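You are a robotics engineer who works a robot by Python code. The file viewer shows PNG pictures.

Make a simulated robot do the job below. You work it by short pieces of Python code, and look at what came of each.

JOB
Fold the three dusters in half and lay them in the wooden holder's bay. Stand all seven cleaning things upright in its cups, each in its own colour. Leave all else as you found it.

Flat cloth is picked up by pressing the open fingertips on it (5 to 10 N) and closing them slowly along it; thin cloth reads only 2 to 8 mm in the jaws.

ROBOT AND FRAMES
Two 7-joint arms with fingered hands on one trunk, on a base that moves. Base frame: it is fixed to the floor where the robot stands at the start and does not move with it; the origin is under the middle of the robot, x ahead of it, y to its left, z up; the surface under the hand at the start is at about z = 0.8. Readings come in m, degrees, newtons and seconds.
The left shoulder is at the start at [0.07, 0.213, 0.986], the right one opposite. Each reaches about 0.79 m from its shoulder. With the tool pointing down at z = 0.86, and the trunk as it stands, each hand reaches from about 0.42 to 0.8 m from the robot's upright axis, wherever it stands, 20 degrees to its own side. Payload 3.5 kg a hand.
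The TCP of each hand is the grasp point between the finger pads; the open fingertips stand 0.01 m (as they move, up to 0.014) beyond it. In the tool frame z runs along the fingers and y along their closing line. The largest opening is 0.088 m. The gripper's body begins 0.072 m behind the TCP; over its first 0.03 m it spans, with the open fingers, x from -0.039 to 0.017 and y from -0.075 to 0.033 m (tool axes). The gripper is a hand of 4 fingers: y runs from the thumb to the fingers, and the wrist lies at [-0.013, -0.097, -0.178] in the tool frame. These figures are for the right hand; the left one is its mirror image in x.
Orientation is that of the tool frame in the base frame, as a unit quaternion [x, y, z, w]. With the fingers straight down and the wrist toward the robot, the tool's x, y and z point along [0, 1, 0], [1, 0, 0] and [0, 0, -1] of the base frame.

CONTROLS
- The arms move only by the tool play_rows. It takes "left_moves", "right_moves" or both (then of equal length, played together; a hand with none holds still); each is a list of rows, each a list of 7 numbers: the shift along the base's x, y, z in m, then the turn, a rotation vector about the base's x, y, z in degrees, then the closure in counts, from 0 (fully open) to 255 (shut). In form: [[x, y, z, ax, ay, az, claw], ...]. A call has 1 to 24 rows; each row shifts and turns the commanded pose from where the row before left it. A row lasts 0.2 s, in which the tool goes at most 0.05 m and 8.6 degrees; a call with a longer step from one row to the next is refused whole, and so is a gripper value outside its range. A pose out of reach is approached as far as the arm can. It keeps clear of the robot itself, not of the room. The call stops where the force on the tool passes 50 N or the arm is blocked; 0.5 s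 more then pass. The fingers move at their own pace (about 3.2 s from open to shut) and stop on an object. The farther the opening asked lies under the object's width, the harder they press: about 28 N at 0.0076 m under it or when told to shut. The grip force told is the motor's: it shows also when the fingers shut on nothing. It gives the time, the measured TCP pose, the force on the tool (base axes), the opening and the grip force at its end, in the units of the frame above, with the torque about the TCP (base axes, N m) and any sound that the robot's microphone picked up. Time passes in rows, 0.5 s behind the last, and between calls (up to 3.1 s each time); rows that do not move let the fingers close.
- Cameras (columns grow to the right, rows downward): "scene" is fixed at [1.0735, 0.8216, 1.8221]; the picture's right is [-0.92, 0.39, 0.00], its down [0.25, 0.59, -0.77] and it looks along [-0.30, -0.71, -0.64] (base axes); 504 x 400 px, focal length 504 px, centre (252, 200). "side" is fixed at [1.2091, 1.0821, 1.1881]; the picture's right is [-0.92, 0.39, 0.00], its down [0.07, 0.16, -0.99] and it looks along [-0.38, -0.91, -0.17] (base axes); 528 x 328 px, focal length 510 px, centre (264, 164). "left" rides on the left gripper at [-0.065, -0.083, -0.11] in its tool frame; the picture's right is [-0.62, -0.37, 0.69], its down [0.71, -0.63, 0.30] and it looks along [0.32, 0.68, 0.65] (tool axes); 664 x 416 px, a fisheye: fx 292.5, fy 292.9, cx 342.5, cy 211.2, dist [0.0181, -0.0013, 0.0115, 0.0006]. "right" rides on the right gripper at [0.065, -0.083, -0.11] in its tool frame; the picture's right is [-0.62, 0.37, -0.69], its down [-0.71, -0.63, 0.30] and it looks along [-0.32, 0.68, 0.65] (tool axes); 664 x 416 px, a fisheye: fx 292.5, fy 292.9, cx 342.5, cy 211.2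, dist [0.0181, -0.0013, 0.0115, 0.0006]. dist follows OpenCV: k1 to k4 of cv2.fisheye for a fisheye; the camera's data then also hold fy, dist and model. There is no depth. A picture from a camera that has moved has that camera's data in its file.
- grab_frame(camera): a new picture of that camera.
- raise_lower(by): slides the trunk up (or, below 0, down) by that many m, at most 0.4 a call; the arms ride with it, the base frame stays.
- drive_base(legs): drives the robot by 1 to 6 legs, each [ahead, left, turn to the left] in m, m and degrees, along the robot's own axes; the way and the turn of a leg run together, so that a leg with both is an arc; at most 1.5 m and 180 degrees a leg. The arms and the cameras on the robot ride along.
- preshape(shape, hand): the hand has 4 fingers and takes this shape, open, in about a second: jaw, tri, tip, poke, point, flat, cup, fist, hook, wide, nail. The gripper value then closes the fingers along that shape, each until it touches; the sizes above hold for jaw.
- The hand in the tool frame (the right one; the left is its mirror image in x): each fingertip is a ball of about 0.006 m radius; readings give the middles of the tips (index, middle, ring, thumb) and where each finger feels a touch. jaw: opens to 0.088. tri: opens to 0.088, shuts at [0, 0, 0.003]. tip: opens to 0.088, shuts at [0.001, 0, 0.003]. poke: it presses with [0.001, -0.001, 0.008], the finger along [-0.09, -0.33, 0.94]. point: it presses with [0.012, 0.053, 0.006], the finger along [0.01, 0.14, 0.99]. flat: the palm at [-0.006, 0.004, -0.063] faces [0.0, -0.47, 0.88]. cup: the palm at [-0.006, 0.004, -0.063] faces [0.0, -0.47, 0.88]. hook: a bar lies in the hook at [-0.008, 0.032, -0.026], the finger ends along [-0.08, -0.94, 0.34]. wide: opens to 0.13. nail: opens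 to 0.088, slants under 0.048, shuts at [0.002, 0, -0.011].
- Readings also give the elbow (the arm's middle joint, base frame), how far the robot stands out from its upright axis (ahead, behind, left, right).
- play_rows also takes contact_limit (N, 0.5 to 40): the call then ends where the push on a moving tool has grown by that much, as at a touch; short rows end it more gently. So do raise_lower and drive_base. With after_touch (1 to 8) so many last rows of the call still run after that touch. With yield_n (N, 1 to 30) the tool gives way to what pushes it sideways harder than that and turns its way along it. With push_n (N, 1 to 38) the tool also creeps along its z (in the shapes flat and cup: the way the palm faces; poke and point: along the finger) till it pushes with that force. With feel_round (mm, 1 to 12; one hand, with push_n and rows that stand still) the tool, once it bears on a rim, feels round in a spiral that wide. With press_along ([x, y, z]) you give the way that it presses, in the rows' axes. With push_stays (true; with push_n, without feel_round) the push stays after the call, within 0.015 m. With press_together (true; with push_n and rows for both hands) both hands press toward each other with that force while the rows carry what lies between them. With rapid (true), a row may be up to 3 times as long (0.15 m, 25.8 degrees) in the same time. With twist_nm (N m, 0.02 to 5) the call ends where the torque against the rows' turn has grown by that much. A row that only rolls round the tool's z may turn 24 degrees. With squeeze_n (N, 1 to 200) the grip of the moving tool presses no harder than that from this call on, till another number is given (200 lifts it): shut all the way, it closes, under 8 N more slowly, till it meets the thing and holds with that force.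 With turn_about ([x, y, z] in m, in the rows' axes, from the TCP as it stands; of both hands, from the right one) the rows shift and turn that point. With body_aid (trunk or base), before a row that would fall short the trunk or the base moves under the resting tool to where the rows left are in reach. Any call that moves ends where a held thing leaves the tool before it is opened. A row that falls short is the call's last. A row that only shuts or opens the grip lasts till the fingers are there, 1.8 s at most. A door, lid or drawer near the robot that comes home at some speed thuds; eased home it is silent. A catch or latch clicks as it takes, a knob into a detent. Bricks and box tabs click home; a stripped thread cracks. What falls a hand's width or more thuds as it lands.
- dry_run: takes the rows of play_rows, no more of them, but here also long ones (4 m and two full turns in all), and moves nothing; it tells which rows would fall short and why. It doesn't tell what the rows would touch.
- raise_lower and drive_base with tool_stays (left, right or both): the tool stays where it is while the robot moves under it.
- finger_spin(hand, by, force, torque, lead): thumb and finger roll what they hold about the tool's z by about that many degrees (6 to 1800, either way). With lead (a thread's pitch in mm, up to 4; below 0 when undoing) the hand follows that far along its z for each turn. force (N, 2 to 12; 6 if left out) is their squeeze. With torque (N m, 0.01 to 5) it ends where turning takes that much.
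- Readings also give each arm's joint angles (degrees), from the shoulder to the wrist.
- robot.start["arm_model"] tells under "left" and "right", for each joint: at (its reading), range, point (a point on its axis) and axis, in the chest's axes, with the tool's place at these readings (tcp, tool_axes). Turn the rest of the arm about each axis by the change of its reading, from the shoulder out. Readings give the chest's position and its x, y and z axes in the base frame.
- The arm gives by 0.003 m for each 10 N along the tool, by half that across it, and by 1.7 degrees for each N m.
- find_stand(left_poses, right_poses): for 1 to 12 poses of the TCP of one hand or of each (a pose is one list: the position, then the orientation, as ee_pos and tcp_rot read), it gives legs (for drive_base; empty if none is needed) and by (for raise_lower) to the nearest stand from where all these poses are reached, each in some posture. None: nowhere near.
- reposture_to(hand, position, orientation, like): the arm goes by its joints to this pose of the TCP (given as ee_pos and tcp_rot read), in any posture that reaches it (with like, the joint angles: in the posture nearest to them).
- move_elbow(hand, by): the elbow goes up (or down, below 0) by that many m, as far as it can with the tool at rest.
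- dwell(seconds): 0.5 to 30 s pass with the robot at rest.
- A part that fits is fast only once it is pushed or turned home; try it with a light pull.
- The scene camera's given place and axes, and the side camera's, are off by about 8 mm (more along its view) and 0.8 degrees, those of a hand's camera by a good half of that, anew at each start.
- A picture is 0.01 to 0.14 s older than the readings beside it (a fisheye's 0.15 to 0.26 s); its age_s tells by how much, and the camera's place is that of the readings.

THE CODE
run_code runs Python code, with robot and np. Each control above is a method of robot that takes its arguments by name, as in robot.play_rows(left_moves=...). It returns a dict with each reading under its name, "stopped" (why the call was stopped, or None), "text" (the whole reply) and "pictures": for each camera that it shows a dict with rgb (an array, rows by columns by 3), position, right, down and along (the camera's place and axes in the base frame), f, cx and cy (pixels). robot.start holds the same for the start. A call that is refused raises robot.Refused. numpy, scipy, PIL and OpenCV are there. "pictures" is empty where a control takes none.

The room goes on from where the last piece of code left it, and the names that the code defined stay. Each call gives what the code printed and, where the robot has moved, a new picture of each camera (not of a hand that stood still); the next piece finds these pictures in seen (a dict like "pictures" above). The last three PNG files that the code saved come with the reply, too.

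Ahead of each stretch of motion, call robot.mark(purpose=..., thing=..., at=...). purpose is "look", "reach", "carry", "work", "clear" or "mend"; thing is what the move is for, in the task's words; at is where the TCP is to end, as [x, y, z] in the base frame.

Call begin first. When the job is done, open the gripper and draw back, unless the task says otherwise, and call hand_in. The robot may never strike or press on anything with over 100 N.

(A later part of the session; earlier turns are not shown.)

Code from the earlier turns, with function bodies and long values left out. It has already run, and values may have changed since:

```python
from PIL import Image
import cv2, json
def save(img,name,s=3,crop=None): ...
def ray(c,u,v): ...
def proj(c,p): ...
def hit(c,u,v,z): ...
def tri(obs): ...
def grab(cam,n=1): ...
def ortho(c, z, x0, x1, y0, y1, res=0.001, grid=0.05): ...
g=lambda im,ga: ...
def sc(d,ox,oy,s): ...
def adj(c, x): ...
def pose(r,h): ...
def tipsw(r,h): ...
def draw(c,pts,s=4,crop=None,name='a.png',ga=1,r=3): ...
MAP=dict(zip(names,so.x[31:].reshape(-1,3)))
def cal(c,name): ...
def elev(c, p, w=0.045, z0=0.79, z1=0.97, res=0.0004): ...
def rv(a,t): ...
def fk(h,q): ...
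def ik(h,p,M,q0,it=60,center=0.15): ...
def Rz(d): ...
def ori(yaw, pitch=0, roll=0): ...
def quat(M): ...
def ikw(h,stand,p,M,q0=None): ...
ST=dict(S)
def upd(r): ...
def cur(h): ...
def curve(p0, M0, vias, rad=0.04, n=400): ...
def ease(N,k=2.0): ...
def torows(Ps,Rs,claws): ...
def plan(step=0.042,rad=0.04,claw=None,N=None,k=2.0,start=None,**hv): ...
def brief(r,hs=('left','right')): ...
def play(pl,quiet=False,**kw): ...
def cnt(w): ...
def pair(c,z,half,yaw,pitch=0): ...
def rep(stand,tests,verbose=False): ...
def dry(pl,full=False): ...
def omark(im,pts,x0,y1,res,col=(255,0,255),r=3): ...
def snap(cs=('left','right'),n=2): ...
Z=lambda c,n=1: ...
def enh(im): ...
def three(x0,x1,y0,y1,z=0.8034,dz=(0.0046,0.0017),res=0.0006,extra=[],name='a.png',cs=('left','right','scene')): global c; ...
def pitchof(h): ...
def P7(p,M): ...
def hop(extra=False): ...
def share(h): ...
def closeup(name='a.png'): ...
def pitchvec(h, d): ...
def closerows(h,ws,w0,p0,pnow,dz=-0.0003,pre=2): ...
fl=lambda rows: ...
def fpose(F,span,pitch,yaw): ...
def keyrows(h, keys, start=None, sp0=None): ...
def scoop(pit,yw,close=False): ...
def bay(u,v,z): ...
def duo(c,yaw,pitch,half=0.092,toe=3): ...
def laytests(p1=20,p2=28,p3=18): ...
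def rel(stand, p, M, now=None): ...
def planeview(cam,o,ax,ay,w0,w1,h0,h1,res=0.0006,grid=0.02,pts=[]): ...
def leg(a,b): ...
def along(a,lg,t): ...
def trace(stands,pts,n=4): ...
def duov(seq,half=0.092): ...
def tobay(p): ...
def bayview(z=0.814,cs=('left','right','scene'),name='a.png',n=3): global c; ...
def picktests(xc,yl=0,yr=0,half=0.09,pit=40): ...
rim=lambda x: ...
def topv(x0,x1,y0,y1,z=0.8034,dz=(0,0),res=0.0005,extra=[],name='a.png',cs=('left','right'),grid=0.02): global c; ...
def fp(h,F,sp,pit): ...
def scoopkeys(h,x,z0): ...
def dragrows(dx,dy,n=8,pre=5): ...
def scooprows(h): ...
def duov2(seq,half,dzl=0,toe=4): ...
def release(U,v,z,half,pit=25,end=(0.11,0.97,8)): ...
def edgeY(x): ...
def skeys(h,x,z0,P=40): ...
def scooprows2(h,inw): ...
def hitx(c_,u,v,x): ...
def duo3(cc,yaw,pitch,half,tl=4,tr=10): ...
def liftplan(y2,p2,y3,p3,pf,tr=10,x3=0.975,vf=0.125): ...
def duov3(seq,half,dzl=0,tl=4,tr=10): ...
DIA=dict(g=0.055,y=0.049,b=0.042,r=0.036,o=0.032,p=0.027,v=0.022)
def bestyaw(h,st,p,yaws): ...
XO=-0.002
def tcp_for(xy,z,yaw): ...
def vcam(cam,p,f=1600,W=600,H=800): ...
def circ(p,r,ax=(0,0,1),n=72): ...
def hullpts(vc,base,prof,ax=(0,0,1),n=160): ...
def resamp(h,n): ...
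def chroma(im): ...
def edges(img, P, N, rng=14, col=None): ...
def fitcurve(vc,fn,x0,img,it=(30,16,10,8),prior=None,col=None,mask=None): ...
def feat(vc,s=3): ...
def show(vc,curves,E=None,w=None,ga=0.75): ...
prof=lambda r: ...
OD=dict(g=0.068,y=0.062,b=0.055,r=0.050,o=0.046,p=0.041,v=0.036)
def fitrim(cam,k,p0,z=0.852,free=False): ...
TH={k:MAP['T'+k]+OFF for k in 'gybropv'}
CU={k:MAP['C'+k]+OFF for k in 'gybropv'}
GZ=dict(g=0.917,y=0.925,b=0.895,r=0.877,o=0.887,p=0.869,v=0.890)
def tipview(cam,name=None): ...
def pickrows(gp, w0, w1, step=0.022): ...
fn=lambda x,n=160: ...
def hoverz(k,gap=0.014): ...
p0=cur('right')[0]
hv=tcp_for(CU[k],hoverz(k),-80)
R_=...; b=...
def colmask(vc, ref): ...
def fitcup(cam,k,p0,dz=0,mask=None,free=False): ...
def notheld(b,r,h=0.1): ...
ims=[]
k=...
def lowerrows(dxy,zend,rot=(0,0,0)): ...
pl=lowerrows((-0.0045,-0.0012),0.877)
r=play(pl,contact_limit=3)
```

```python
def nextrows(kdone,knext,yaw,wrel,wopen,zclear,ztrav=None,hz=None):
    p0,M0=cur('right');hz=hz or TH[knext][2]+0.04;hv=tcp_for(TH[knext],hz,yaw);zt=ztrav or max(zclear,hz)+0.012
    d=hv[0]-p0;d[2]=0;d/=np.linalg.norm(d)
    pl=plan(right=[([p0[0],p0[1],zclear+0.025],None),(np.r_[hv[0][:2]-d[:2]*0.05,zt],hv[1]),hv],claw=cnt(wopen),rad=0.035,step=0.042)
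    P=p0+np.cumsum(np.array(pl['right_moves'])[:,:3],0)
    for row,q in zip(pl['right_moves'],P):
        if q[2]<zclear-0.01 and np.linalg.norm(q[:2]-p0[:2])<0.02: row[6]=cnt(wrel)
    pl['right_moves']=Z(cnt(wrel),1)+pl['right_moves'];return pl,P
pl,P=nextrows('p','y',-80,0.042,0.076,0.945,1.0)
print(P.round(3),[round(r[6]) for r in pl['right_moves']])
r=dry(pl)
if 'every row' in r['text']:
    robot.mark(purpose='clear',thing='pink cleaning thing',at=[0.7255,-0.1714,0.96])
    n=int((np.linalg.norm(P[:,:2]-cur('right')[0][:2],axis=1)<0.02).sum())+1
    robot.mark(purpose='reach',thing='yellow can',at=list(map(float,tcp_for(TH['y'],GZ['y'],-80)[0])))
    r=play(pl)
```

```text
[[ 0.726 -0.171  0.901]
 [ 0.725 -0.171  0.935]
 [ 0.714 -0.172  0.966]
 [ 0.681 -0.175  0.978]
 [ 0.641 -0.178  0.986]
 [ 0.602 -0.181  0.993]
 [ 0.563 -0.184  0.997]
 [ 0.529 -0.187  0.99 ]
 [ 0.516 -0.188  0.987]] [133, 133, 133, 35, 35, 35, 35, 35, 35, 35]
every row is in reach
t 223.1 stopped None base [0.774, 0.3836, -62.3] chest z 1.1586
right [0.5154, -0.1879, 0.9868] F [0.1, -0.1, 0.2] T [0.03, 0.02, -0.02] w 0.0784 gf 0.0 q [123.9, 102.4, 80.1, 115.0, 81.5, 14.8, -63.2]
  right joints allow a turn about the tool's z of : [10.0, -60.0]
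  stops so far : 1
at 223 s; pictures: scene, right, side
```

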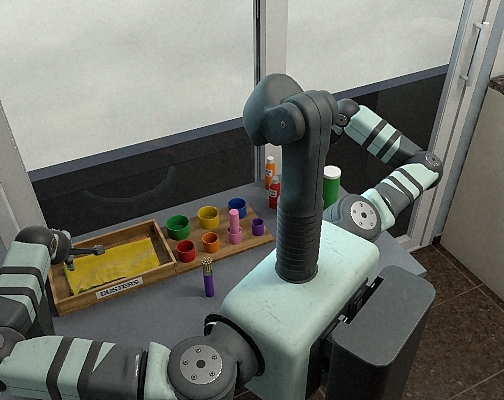

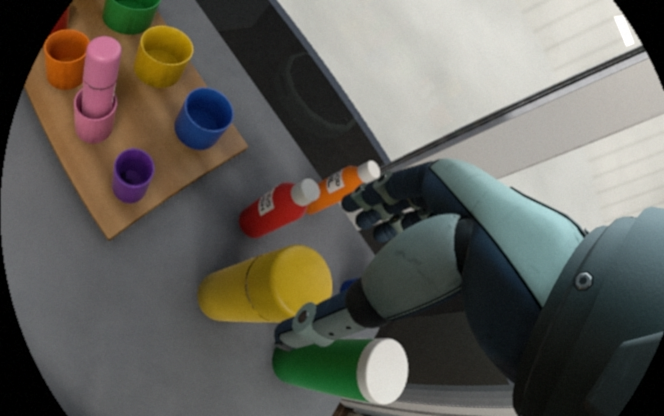

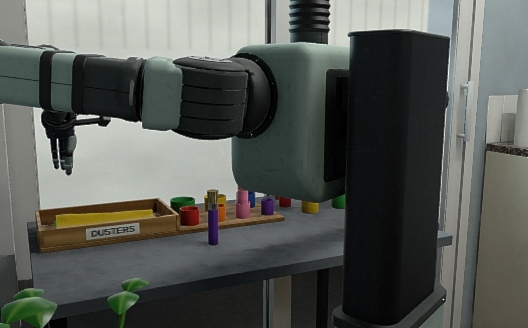

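```python
print(ST['right_elbow'],ST['stands out'])
c=snap(('right',),1);c=snap(('right',),6);R_=c['right']
def PROF(k,H,r):
    if k in 'ygp': return [(0,r),(H-0.003,r),(H,r-0.003)]
def fitcan(cam,k,p0,H0,z0=0.802,mask=None):
    D=np.linalg.norm(np.r_[p0[:2],0.87]-cam['position']);vc=vcam(cam,[*p0[:2],0.802+H0*0.6],f=min(4800*D,2500),W=500,H=800)
    fn=lambda x,n=160:hullpts(vc,[x[0],x[1],z0],[(0,x[3]),(x[2]-0.002,x[3]),(x[2],x[3]-0.002)],n=n)
    im=np.dstack([colmask(vc,None)*0.6,feat(vc,2.5)*0.7])
    x,E,w=fitcurve(vc,fn,[*p0[:2],H0,DIA[k]/2],im,mask=mask)
    return x,show(vc,[fn(x)[0]],E,w)
def bottleview(cam,k,p,dz=0):
    top=MAP['T'+k][2]+dz;D=np.linalg.norm(np.r_[p[:2],0.87]-cam['position']);vc=vcam(cam,[*p[:2],0.865],f=min(4800*D,2500),W=500,H=800)
    return show(vc,[hullpts(vc,[*p[:2],0.802+dz],[(0,DIA[k]/2),(top-0.802-dz-0.031,DIA[k]/2)])[0],hullpts(vc,[*p[:2],top-0.018],[(0,0.0105),(0.018,0.0105)],n=80)[0]])
ims=[]
for k in 'yg':
    x,im=fitcan(R_,k,TH[k],MAP['T'+k][2]-0.802);print(k,x.round(4),(x[:2]-MAP['T'+k][:2]).round(4),MAP['T'+k][2]-0.802);ims.append(im)
for k in 'ro': ims.append(bottleview(R_,k,TH[k]))
Image.fromarray(np.hstack(ims)).save('a.png')
for k in 'vb':
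    x,im=fitcup(R_,k,CU[k]+[-0.002,-0.001,0]);print(k,x.round(4),(x[:2]-MAP['C'+k][:2]).round(4))
```

```text
[0.3499, 0.109, 1.1349] [0.64, 0.26, 0.45, 0.56]
y [ 0.5045 -0.1923  0.1381  0.0259] [-0.0013 -0.0092] 0.1447441188116494
g [ 0.3906 -0.212   0.1204  0.0334] [-0.0044 -0.0149] 0.13614363993417744
v [ 0.6481 -0.1778  0.0181] [ 0.0015 -0.0095]
b [ 0.6716 -0.2799  0.0269] [ 0.0017 -0.0112]
at 223 s; pictures: a.png
```

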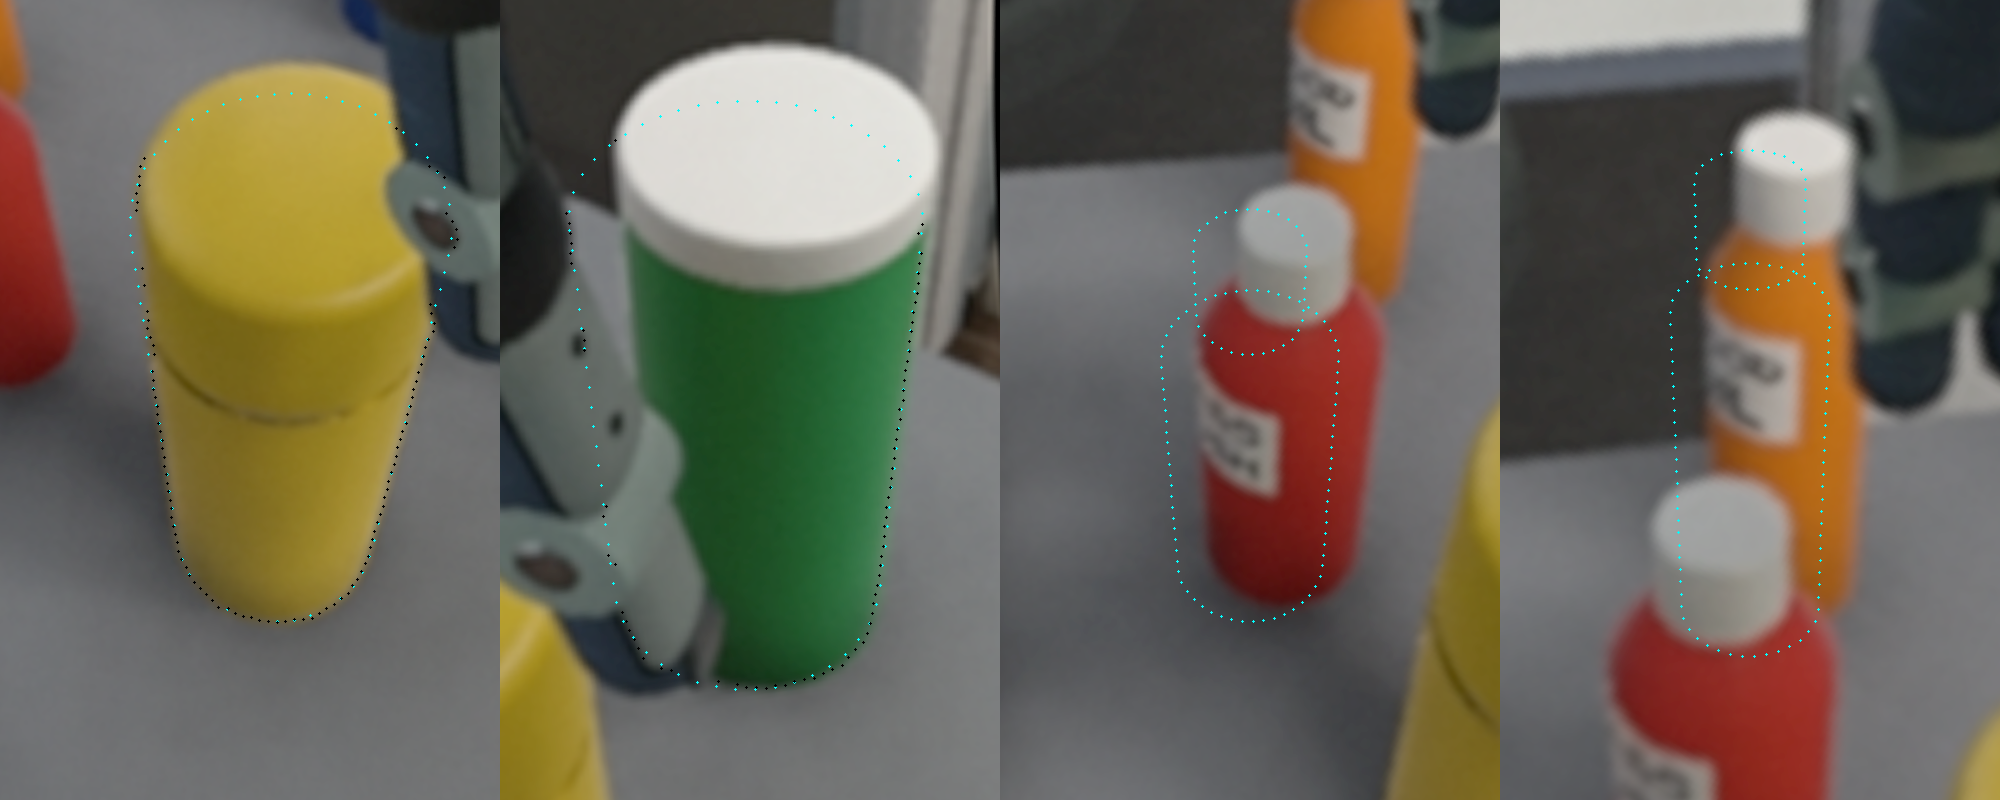

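```python
def handmask(vc,E):
    p,M=cur('right');T=np.array(ST['right_fingertips']);ok=np.ones(len(E),bool)
    caps=[(T[3],[0.004,-0.036,-0.055],0.011,0.015),([0.004,-0.036,-0.055],[0.005,-0.03,-0.09],0.02,0.03)]+[(T[i],[T[i][0],max(0.04,T[i][1]),-0.05],0.008,0.014) for i in range(3)]
    D=np.array([ray(vc,*e) for e in E]);o=vc['position']
    for a,b_,ra,rb in caps:
        for t in np.linspace(0,1,12):
            q=p+M@(np.array(a)*(1-t)+np.array(b_)*t)-o;ok&=np.linalg.norm(np.cross(D,q),axis=1)>ra*(1-t)+rb*t
    return ok*1.0
HT={k:MAP['T'+k][2]-0.802 for k in 'gybropv'}
def outline(vc,k,base,n=160,ax=(0,0,1),dr=0,dH=0):
    r=DIA[k]/2+dr;H=HT[k]+dH
    if k in 'yp': parts=[[(0,r),(H-0.002,r),(H,r-0.002)]]
    elif k=='g': parts=[[(0,r),(H-0.011,r)],[(H-0.011,r+0.0005),(H,r+0.0005)]]
    elif k=='v': parts=[[(0,r),(H,r)]]
    else: parts=[[(0,r),(H-0.031,r),(H-0.025,r*0.75+0.0105*0.25+0.0005),(H-0.018,0.0105)],[(H-0.018,0.0105),(H,0.0105)]]
    hs=[hullpts(vc,base,pr,ax,n=n//len(parts)*1) for pr in parts]
    if len(hs)==1: return hs[0]
    Ps,Ns=[],[]
    for i,(P,N) in enumerate(hs):
        Q,NQ=hs[1-i];keep=((P[:,None]-Q[None])*NQ[None]).sum(2).max(1)>0.5;Ps.append(P[keep]);Ns.append(N[keep])
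    return np.vstack(Ps),np.vstack(Ns)
def fitthing(cam,k,b0,zw=0.0,it=(24,14,10,8),mask=handmask):
    b0=np.array(b0,float);ctr=b0+[0,0,HT[k]*0.6];D=np.linalg.norm(ctr-cam['position']);vc=vcam(cam,ctr,f=min(4800*D,2500),W=500,H=800)
    im=np.dstack([colmask(vc,None)*0.4,feat(vc,2.5)*0.8])
    fn=lambda x,n=200:outline(vc,k,x[:3],n,dr=x[3])
    x,E,w=fitcurve(vc,fn,[*b0,0],im,it=it,prior=np.array([0,0,zw,1000.]),mask=(lambda E:mask(vc,E)) if mask else None)
    return x,show(vc,[fn(x)[0]],E,w)
ims=[]
for k in 'ygro':
    x,im=fitthing(R_,k,[*(MAP['T'+k][:2]+[-0.001,-0.008]),0.806]);print(k,x.round(4),(x[:2]-MAP['T'+k][:2]).round(4));ims.append(im)
Image.fromarray(np.hstack(ims)).save('a.png')
for k in 'vb':
    x,im=fitcup(R_,k,CU[k]+[-0.006,-0.003,0],free=True);print(k,x.round(4),(x[:2]-MAP['C'+k][:2]).round(4))
```

```text
y [ 0.5055 -0.1892  0.8074 -0.0001] [-0.0004 -0.0062]
g [ 0.3943 -0.204   0.8063  0.0006] [-0.0008 -0.0069]
r [ 0.5431 -0.2776  0.8051 -0.    ] [-0.0007 -0.0081]
o [ 0.5186 -0.3707  0.8042  0.0007] [-0.0011 -0.014 ]
v [ 0.6477 -0.1775  0.0007] [ 0.0011 -0.0092]
b [ 0.6734 -0.283  -0.0044] [ 0.0035 -0.0143]
at 223 s; pictures: a.png
```

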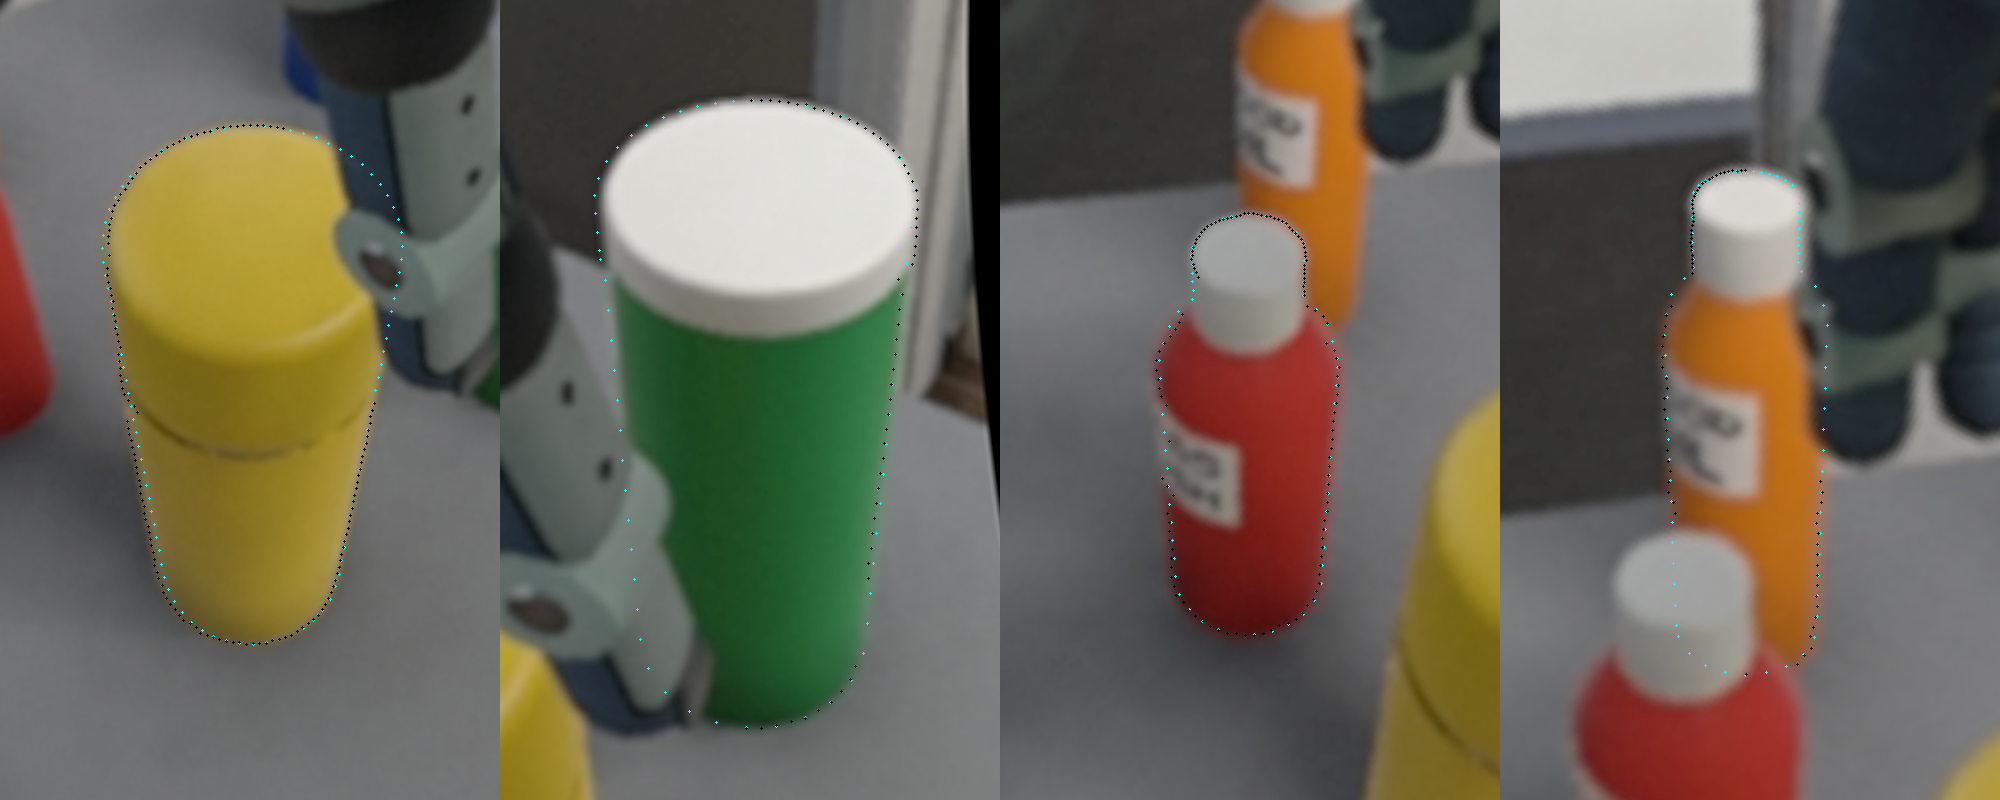

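```python
k='y';TH[k][:2]=[0.5055,-0.1892];ZB={k:0.8065}
gp=tcp_for(TH[k],GZ[k]+0.004,-80)
pl=pickrows(gp,0.076,0.066,step=0.02);pl['right_moves']+=Z(255,2)
print(np.round(pl['right_moves'],4))
r=dry(pl)
def heldview(k,b,name='a.png'):
    global c,R_
    c=snap(('right',),1);c=snap(('right','side','scene'),5);R_=c['right']
    x,im=fitheld(R_,k,b);return x,im
def fitheld(cam,k,b0,it=(20,12,8)):
    # held thing: its axis passes between the touching tips; base place and tilt are fitted
    b0=np.array(b0,float);ctr=b0+[0,0,HT[k]*0.45];D=np.linalg.norm(ctr-cam['position']);vc=vcam(cam,ctr,f=min(5600*D,2500),W=600,H=800)
    p,M=cur('right');G=np.r_[b0[:2],p[2]-0.003];Lg=G[2]-b0[2]
    def pose(x):
        Gx=G+[x[0],x[1],0];ax=np.array([x[2],x[3],0.1]);ax/=np.linalg.norm(ax);return Gx-ax*Lg,ax
    fn=lambda x,n=200:outline(vc,k,pose(x)[0],n,ax=pose(x)[1])
    im=np.dstack([colmask(vc,None)*0.4,feat(vc,2.5)*0.8])
    x,E,w=fitcurve(vc,fn,[0,0,0,0],im,it=it,prior=np.array([1500,1500,200,200.]),mask=lambda E:handmask(vc,E))
    bb,ax=pose(x);print('held: grip point',(G[:2]+x[:2]).round(4),'base',bb.round(4),'tilt deg',np.degrees(ax[:2]).round(1))
    return (bb,ax),show(vc,[fn(x)[0]],E,w)
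if 'every row' in r['text']:
    robot.mark(purpose='reach',thing='yellow can',at=list(map(float,gp[0])))
    r=play(pl,squeeze_n=16);print(ST['right_fingertips'])
    x,im=heldview(k,[*TH[k][:2],ZB[k]]);Image.fromarray(im).save('a.png')
```

```text
[[ -0.0022  -0.0003  -0.0057  -0.0324  -0.0028  -0.0926  34.7727]
 [ -0.0046  -0.0005  -0.0139  -0.0786  -0.0069  -0.225   34.7727]
 [ -0.0011  -0.0001  -0.0172  -0.0031  -0.0003  -0.009   34.7727]
 [  0.       0.      -0.0148   0.       0.       0.      34.7727]
 [  0.       0.      -0.0061   0.       0.       0.      63.75  ]
 [  0.       0.       0.       0.       0.       0.     255.    ]
 [  0.       0.       0.       0.       0.       0.     255.    ]]
every row is in reach
t 226.1 stopped None base [0.774, 0.3836, -62.3] chest z 1.1592
right [0.5079, -0.1885, 0.9289] F [0.0, 0.2, 0.1] T [0.02, -0.01, -0.01] w 0.0418 gf 15.9 q [117.9, 106.4, 72.4, 114.6, 67.5, 18.8, -68.9]
  left_mean force : [-0.2, -0.26, -0.45]
  right_mean force : [-0.06, 0.08, 0.17]
  right_touch : [[0.0034, 0.0236, 0.0031], [-0.0083, 0.0227, 0.0038], None, [0.0, -0.0241, 0.0032]]
  right joints allow a turn about the tool's z of : [30.0, -80.0]
  stops so far : 1
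[[0.0054, 0.0264, 0.0035], [-0.0099, 0.0275, 0.003], [-0.0224, 0.0221, 0.0006], [-0.0006, -0.028, 0.0029]]
held: grip point [ 0.5059 -0.1871] base [ 0.5064 -0.1892  0.8065] tilt deg [-0.2  1. ]
at 226 s; pictures: scene, right, side, a.png
```

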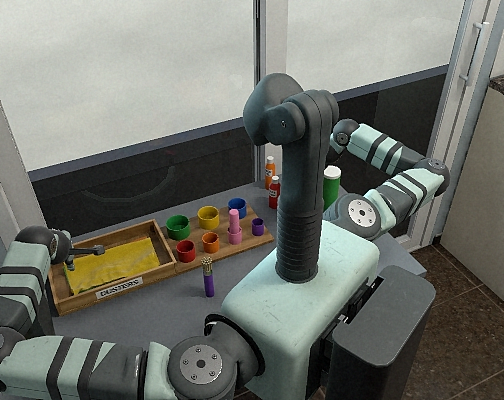

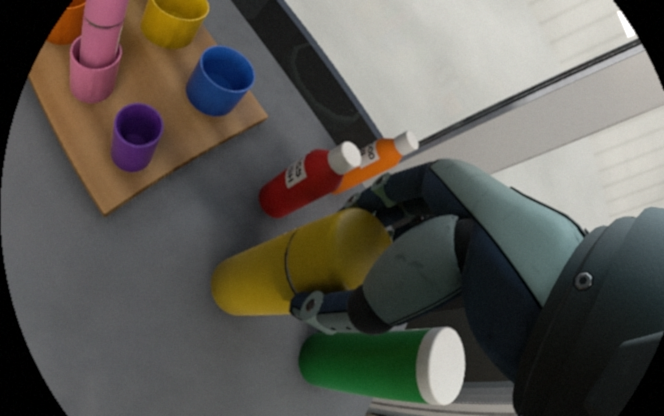

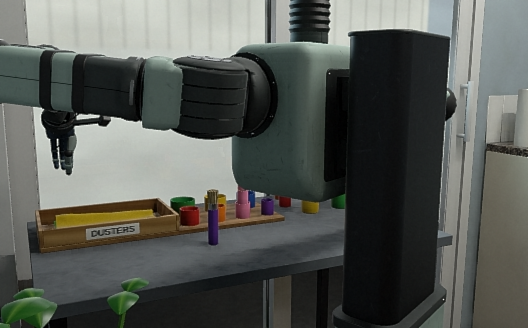

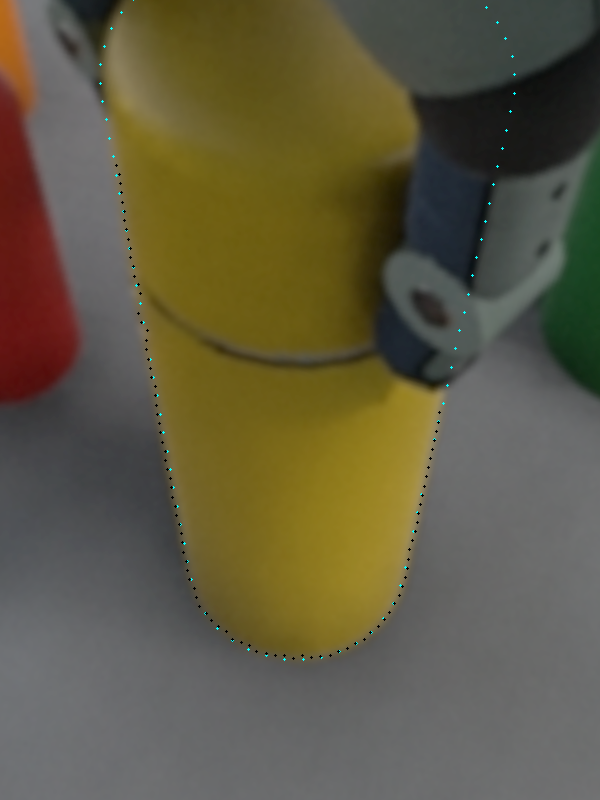

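```python
LB={'y':0.9289-0.8065};CU['y'][:2]=[0.769,-0.270]
p0=cur('right')[0];hv=tcp_for(CU[k],0.870+LB[k],-80)
pl=plan(right=[([p0[0]+0.003,p0[1],1.01],None),([hv[0][0]-0.025,hv[0][1]+0.006,1.018],hv[1]),hv],claw=255,rad=0.05,step=0.034)
print(len(pl['right_moves']),(p0+np.cumsum(np.array(pl['right_moves'])[:,:3],0)).round(3))
r=dry(pl)
def overcup(k,others):
    global c,R_
    c=snap(('right',),1);c=snap(('right','side','scene'),5);R_=c['right']
    p,M=cur('right');b=p+M[:,0]*XO-[0,0,LB[k]]
    (bb,ax),im=fitheld(R_,k,b);ims=[im]
    def nh(vc,E):
        P=hullpts(vc,bb,[(0,DIA[k]/2+0.002),(HT[k],DIA[k]/2+0.002)],ax)[0].astype(np.float32)
        return np.array([cv2.pointPolygonTest(P,(float(e[0]),float(e[1])),False)<0 for e in E])*handmask(vc,E)
    for j in k+others:
        x,im=fitcup(R_,j,np.r_[MAP['C'+j][:2]+(CU[k]-MAP['C'+k])[:2],0.852],dz=DZ,mask=nh);print('cup',j,x.round(4),'off',(x[:2]-MAP['C'+j][:2]).round(4),'-> own cup',(x[:2]-MAP['C'+j][:2]+MAP['C'+k][:2]).round(4));ims.append(np.pad(im,((100,100),(0,0),(0,0))))
    Image.fromarray(np.hstack(ims)).save('a.png')
    out=[]
    for nm in ('scene','side'):
        u,v=proj(c[nm],MAP['C'+k]+[0,0,0.02]).astype(int);out.append(cv2.resize(g(c[nm]['rgb'],0.8)[v-35:v+35,u-30:u+30],None,fx=10,fy=10,interpolation=cv2.INTER_CUBIC))
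    Image.fromarray(np.hstack(out)).save('b.png')
    return bb,ax
DZ=0.002
if 'every row' in r['text']:
    robot.mark(purpose='carry',thing='yellow can',at=list(map(float,hv[0]-[0,0,0.052])))
    r=play(pl);print(ST['right_fingertips'])
    bb,ax=overcup('y','gr')
```

```text
13 [[ 0.508 -0.188  0.94 ]
 [ 0.509 -0.188  0.967]
 [ 0.515 -0.19   0.994]
 [ 0.533 -0.196  1.008]
 [ 0.561 -0.205  1.012]
 [ 0.592 -0.214  1.013]
 [ 0.622 -0.224  1.014]
 [ 0.653 -0.234  1.015]
 [ 0.683 -0.244  1.016]
 [ 0.714 -0.253  1.017]
 [ 0.743 -0.263  1.015]
 [ 0.763 -0.268  1.   ]
 [ 0.771 -0.27   0.992]]
every row is in reach
t 229.8 stopped None base [0.774, 0.3836, -62.3] chest z 1.1585
right [0.7706, -0.2706, 0.992] F [-0.1, 0.3, -2.0] T [-0.01, 0.0, -0.01] w 0.0402 gf 15.9 q [117.8, 49.9, 65.3, 96.1, 67.6, 15.9, -28.8]
  right_touch : [[0.0041, 0.0237, 0.0024], [-0.0088, 0.0234, 0.0034], None, [-0.0011, -0.0247, 0.0029]]
  right joints allow a turn about the tool's z of : [80.0, -140.0]
  stops so far : 1
[[0.0053, 0.0252, 0.0027], [-0.0097, 0.0272, 0.003], [-0.0236, 0.0211, 0.0006], [-0.0005, -0.029, 0.0012]]
held: grip point [ 0.7686 -0.2692] base [ 0.7697 -0.2716  0.8696] tilt deg [-0.5  1.2]
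cup y [ 0.7692 -0.2696  0.0288] off [ 0.0055 -0.0061] -> own cup [ 0.7692 -0.2696]
cup g [ 0.864  -0.2663  0.0328] off [ 0.0062 -0.0067] -> own cup [ 0.7699 -0.2703]
cup r [ 0.8713 -0.1644  0.0232] off [ 0.0044 -0.006 ] -> own cup [ 0.768  -0.2695]
at 230 s; pictures: scene, right, side, b.png
```

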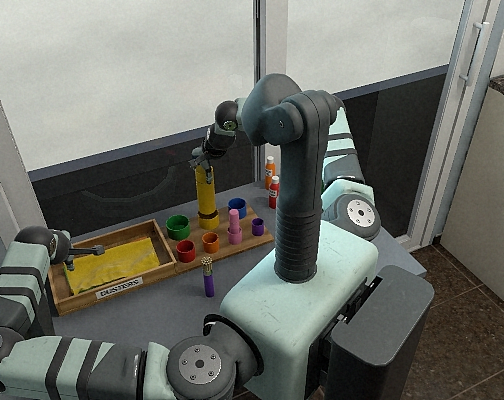

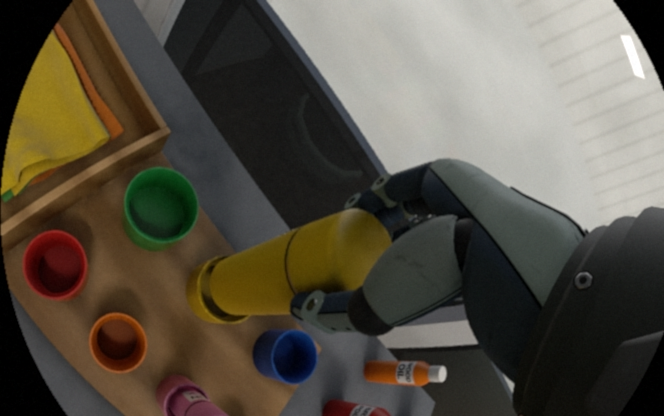

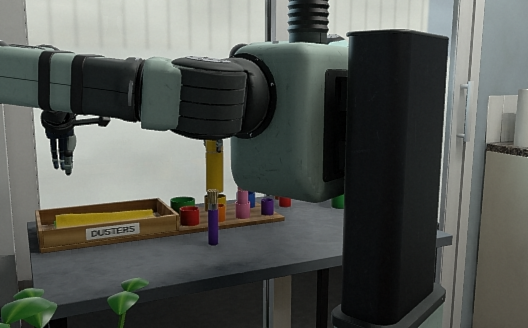

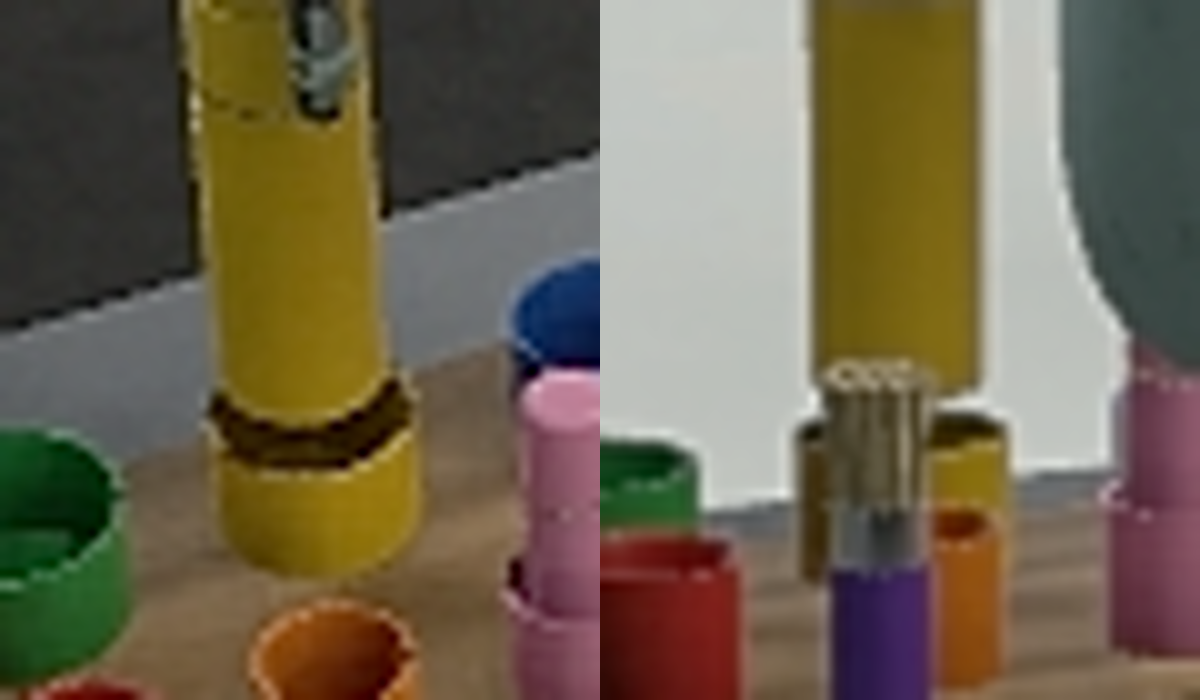

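```python
pl=lowerrows((-0.0005,0.0016),0.9335)
robot.mark(purpose='carry',thing='yellow can',at=[0.770,-0.269,0.939])
r=play(pl,contact_limit=3);print(ST['right_fingertips'],'bottom',cur('right')[0][2]-LB[k])
```

```text
t 232.9 stopped stopped in row 13 (right hand): the force on the tool changed by as much as was asked; the commanded pose now lies on the row's line, as far along as the tool got base [0.774, 0.3836, -62.3] chest z 1.1584
right [0.7699, -0.2688, 0.944] F [0.1, -0.1, -1.3] T [0.0, 0.02, 0.0] w 0.0402 gf 15.8 q [113.0, 50.4, 62.3, 97.4, 61.4, 20.2, -28.4]
  right_touch : [[0.0038, 0.0231, 0.0026], [-0.0087, 0.0225, 0.0041], None, [-0.0014, -0.0248, 0.0032]]
  right joints allow a turn about the tool's z of : [90.0, -140.0]
  stops so far : 1
  stopped in row 13 (right hand) : the force on the tool changed by as much as was asked; the commanded pose now lies on the row's line, as far along as the tool got
[[0.0053, 0.0252, 0.0027], [-0.0097, 0.0272, 0.003], [-0.0236, 0.0211, 0.0006], [-0.0005, -0.029, 0.0012]] bottom 0.8216
at 233 s; pictures: scene, right, side
```

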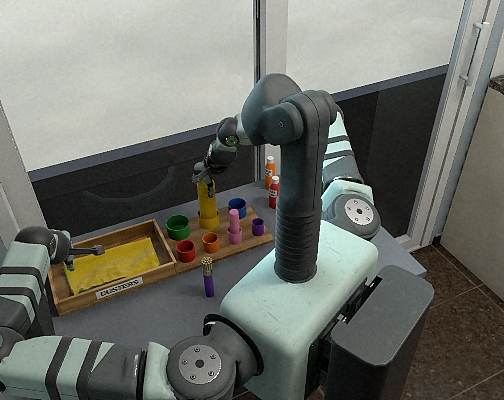

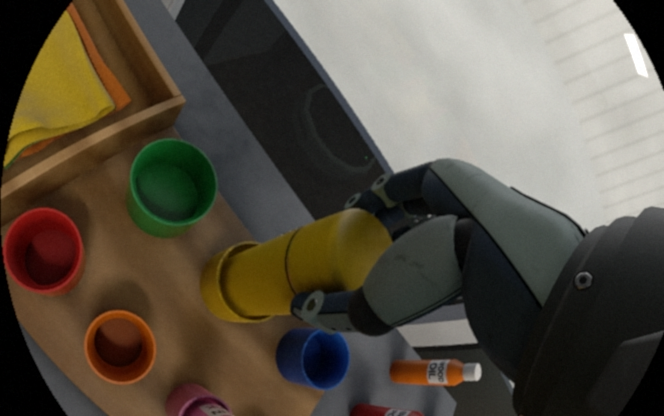

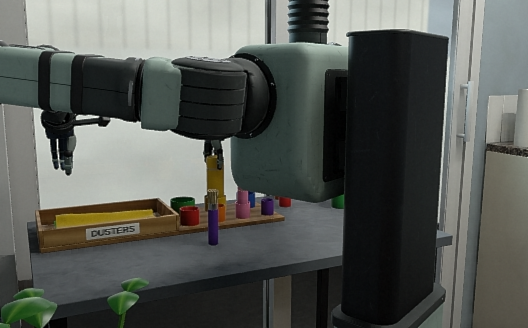

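```python
TH['g'][:2]=[0.394,-0.204]
pl,P=nextrows('y','g',-98,0.062,0.083,0.985,1.005,hz=0.982)
print(P.round(3),[round(r[6]) for r in pl['right_moves']])
r=dry(pl)
if 'every row' in r['text']:
    robot.mark(purpose='clear',thing='yellow can',at=[0.77,-0.269,1.0])
    robot.mark(purpose='reach',thing='green can',at=list(map(float,tcp_for(TH['g'],GZ['g']+0.004,-98)[0])))
    r=play(pl);print(ST['right_elbow'])
    c=snap(('right',),1);c=snap(('right',),6);R_=c['right'];ims=[]
    for k in 'gbro':
        x,im=fitthing(R_,k,[*(MAP['T'+k][:2]+[-0.001,-0.007]),0.806]);print(k,x.round(4),(x[:2]-MAP['T'+k][:2]).round(4));ims.append(im)
    Image.fromarray(np.hstack(ims)).save('a.png')
```

```text
[[ 0.77  -0.269  0.958]
 [ 0.768 -0.269  0.99 ]
 [ 0.748 -0.265  1.009]
 [ 0.71  -0.259  1.009]
 [ 0.671 -0.252  1.008]
 [ 0.632 -0.245  1.008]
 [ 0.594 -0.238  1.007]
 [ 0.555 -0.232  1.007]
 [ 0.516 -0.225  1.006]
 [ 0.477 -0.218  1.005]
 [ 0.439 -0.212  1.   ]
 [ 0.408 -0.206  0.988]
 [ 0.396 -0.204  0.982]] [75, 75, 14, 14, 14, 14, 14, 14, 14, 14, 14, 14, 14, 14]
every row is in reach
t 239.6 stopped None base [0.774, 0.3836, -62.3] chest z 1.1578
right [0.3957, -0.2045, 0.9813] F [-0.1, 0.1, 0.2] T [0.0, -0.01, 0.0] w 0.0838 gf 0.1 q [147.5, 27.0, -68.6, 105.5, -37.1, 1.0, -14.7]
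  right joints allow a turn about the tool's z of : [270.0, -90.0]
  stops so far : 1
[0.5499, 0.0231, 1.3641]
g [ 0.4015 -0.199   0.8114 -0.0022] [ 0.0064 -0.0019]
b [ 0.385  -0.331   0.8026  0.0005] [ 0.0021 -0.0062]
r [ 0.5467 -0.2769  0.8011  0.0002] [ 0.0029 -0.0074]
o [ 0.5218 -0.3626  0.8046  0.0003] [ 0.0021 -0.0059]
at 240 s; pictures: scene, right, side, a.png
```

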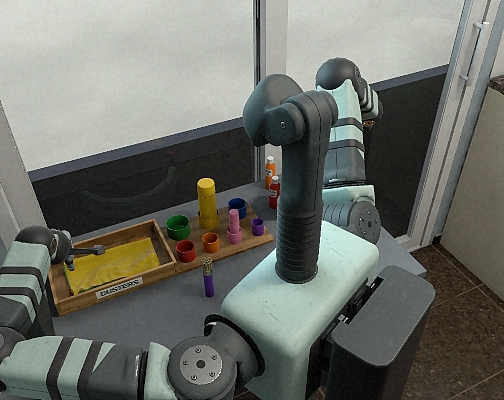

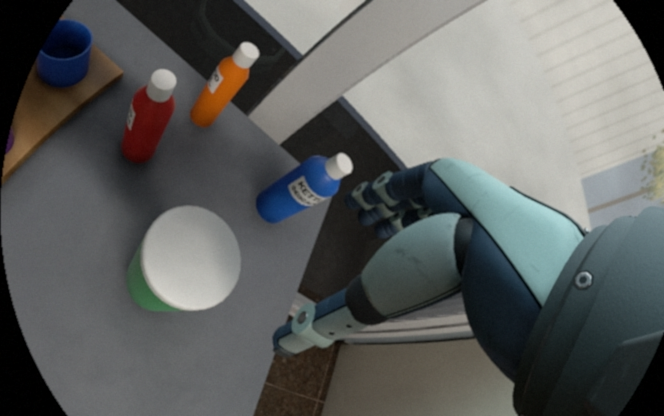

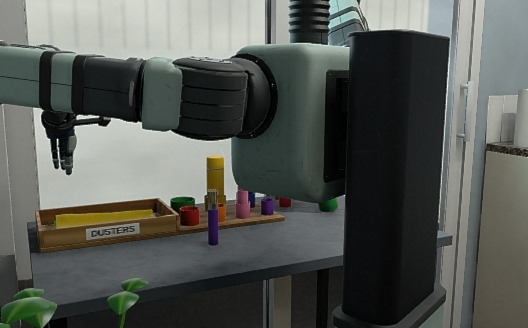

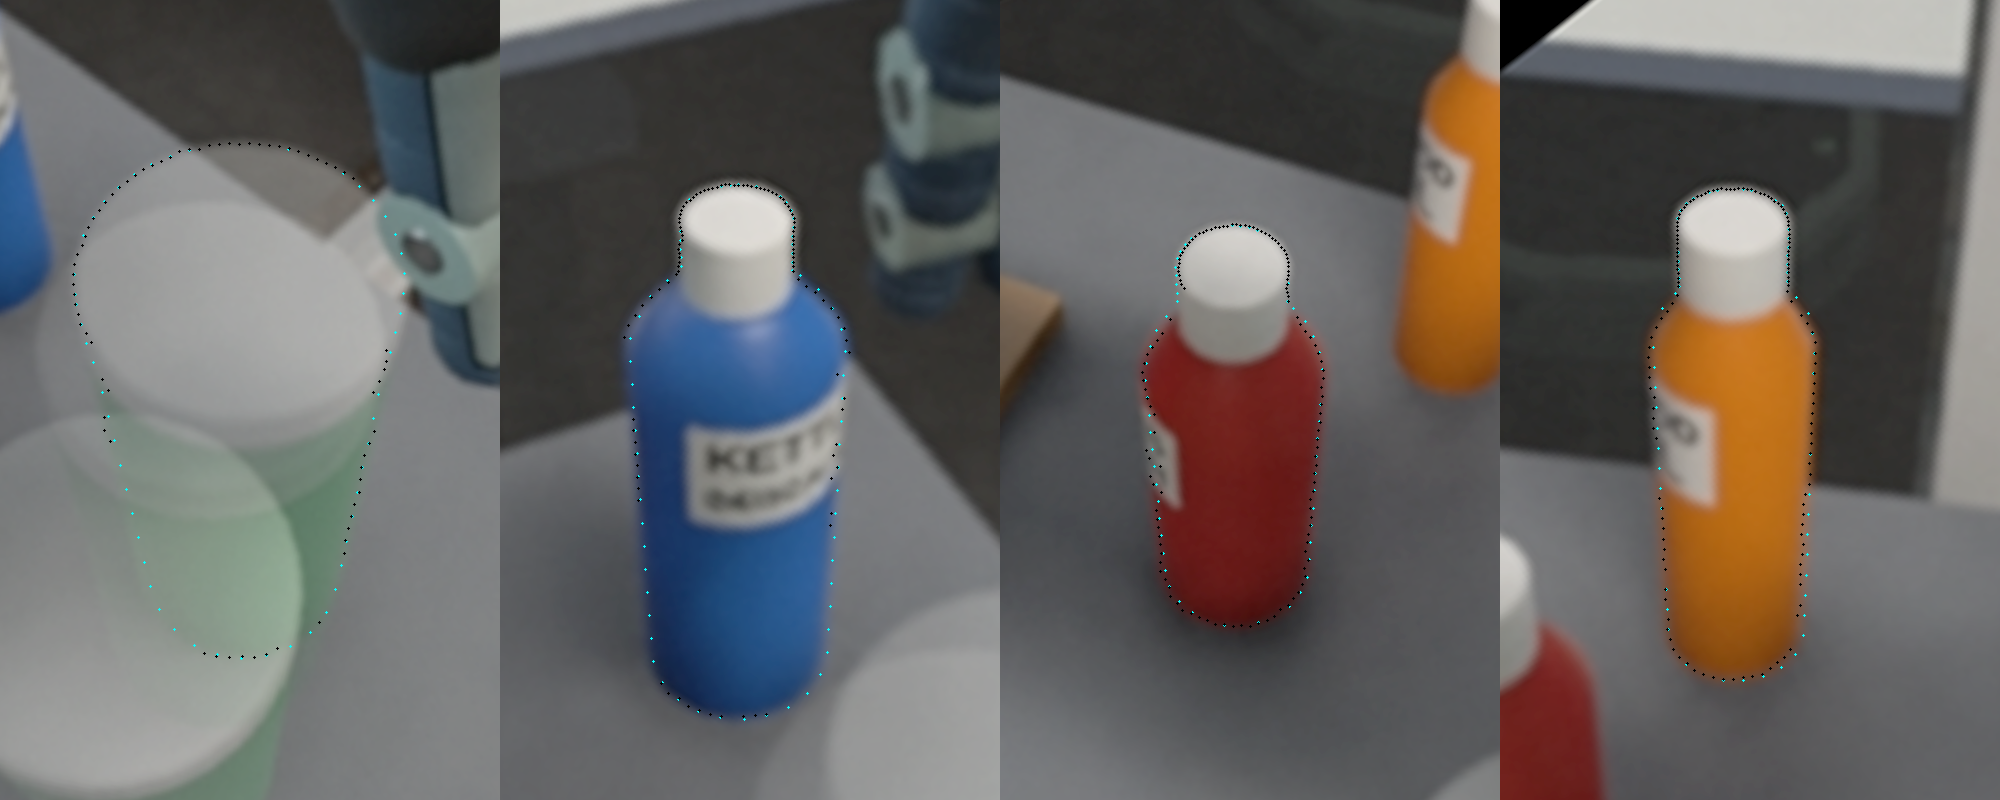

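```python
print(r['text'])
c=snap(('right','side','scene'),1);c=snap(('right','side','scene'),3);R_=c['right']
Image.fromarray(cv2.resize(g(R_['rgb'],0.8),None,fx=2.4,fy=2.4,interpolation=cv2.INTER_CUBIC)).save('a.png')
Image.fromarray(cv2.resize(c['side']['rgb'][150:260,230:400],None,fx=8,fy=8,interpolation=cv2.INTER_CUBIC)).save('b.png')
Image.fromarray(cv2.resize(r['pictures']['right']['rgb'],None,fx=1.5,fy=1.5,interpolation=cv2.INTER_CUBIC)).save('c.png')
```

```text
time_s: 239.6
left_ee_pos: [1.1565, -0.0863, 0.9912]
left_tcp_rot: [0.997, -0.005, 0.001, 0.071]
left_ft_force: [0.0, -0.3, -0.8]
left_wrist_torque: [-0.03, 0.03, 0.0]
left_gripper_width: 0.0252
left_gripper_force: 0.0
left_shape: jaw
left_fingertips: [[-0.0047, 0.0188, 0.0025], [0.0091, 0.0175, 0.0021], [0.0226, 0.0186, 0.0001], [-0.0002, -0.019, 0.0018]]
left_joint angles: [98.7, 41.0, 88.3, 96.5, 52.6, 13.4, -65.9]
left_elbow: [1.2621, 0.2921, 1.1939]
right_ee_pos: [0.3957, -0.2045, 0.9813]
right_tcp_rot: [0.998, -0.068, 0.0, 0.004]
right_ft_force: [-0.1, 0.1, 0.2]
right_wrist_torque: [0.0, -0.01, 0.0]
right_gripper_width: 0.0838
right_gripper_force: 0.1
right_shape: jaw
right_fingertips: [[0.005, 0.0459, 0.0025], [-0.0098, 0.0484, 0.004], [-0.0233, 0.0472, -0.0006], [-0.0003, -0.0483, 0.002]]
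right_joint angles: [147.5, 27.0, -68.6, 105.5, -37.1, 1.0, -14.7]
right_elbow: [0.5499, 0.0231, 1.3641]
right joints allow a turn about the tool's z of: [270.0, -90.0]
trunk travel left (down, up): [-0.722, 0.118]
robot x, y, heading: [0.774, 0.3836, -62.3]
stands out: [0.64, 0.26, 0.45, 0.68]
chest position: [0.7785, 0.3814, 1.1578]
chest axes: [[0.468, -0.8837, -0.0032], [0.8837, 0.468, 0.0008], [0.0008, -0.0032, 1.0]]
stops so far: 1
Traceback (most recent call last):
  File "code146", line 5, in <module>
    Image.fromarray(cv2.resize(r['pictures']['right']['rgb'],None,fx=1.5,fy=1.5,interpolation=cv2.INTER_CUBIC)).save('c.png')
                               ~~~~~~~~~~~~~^^^^^^^^^
KeyError: 'right'
at 240 s; pictures: a.png, b.png
```

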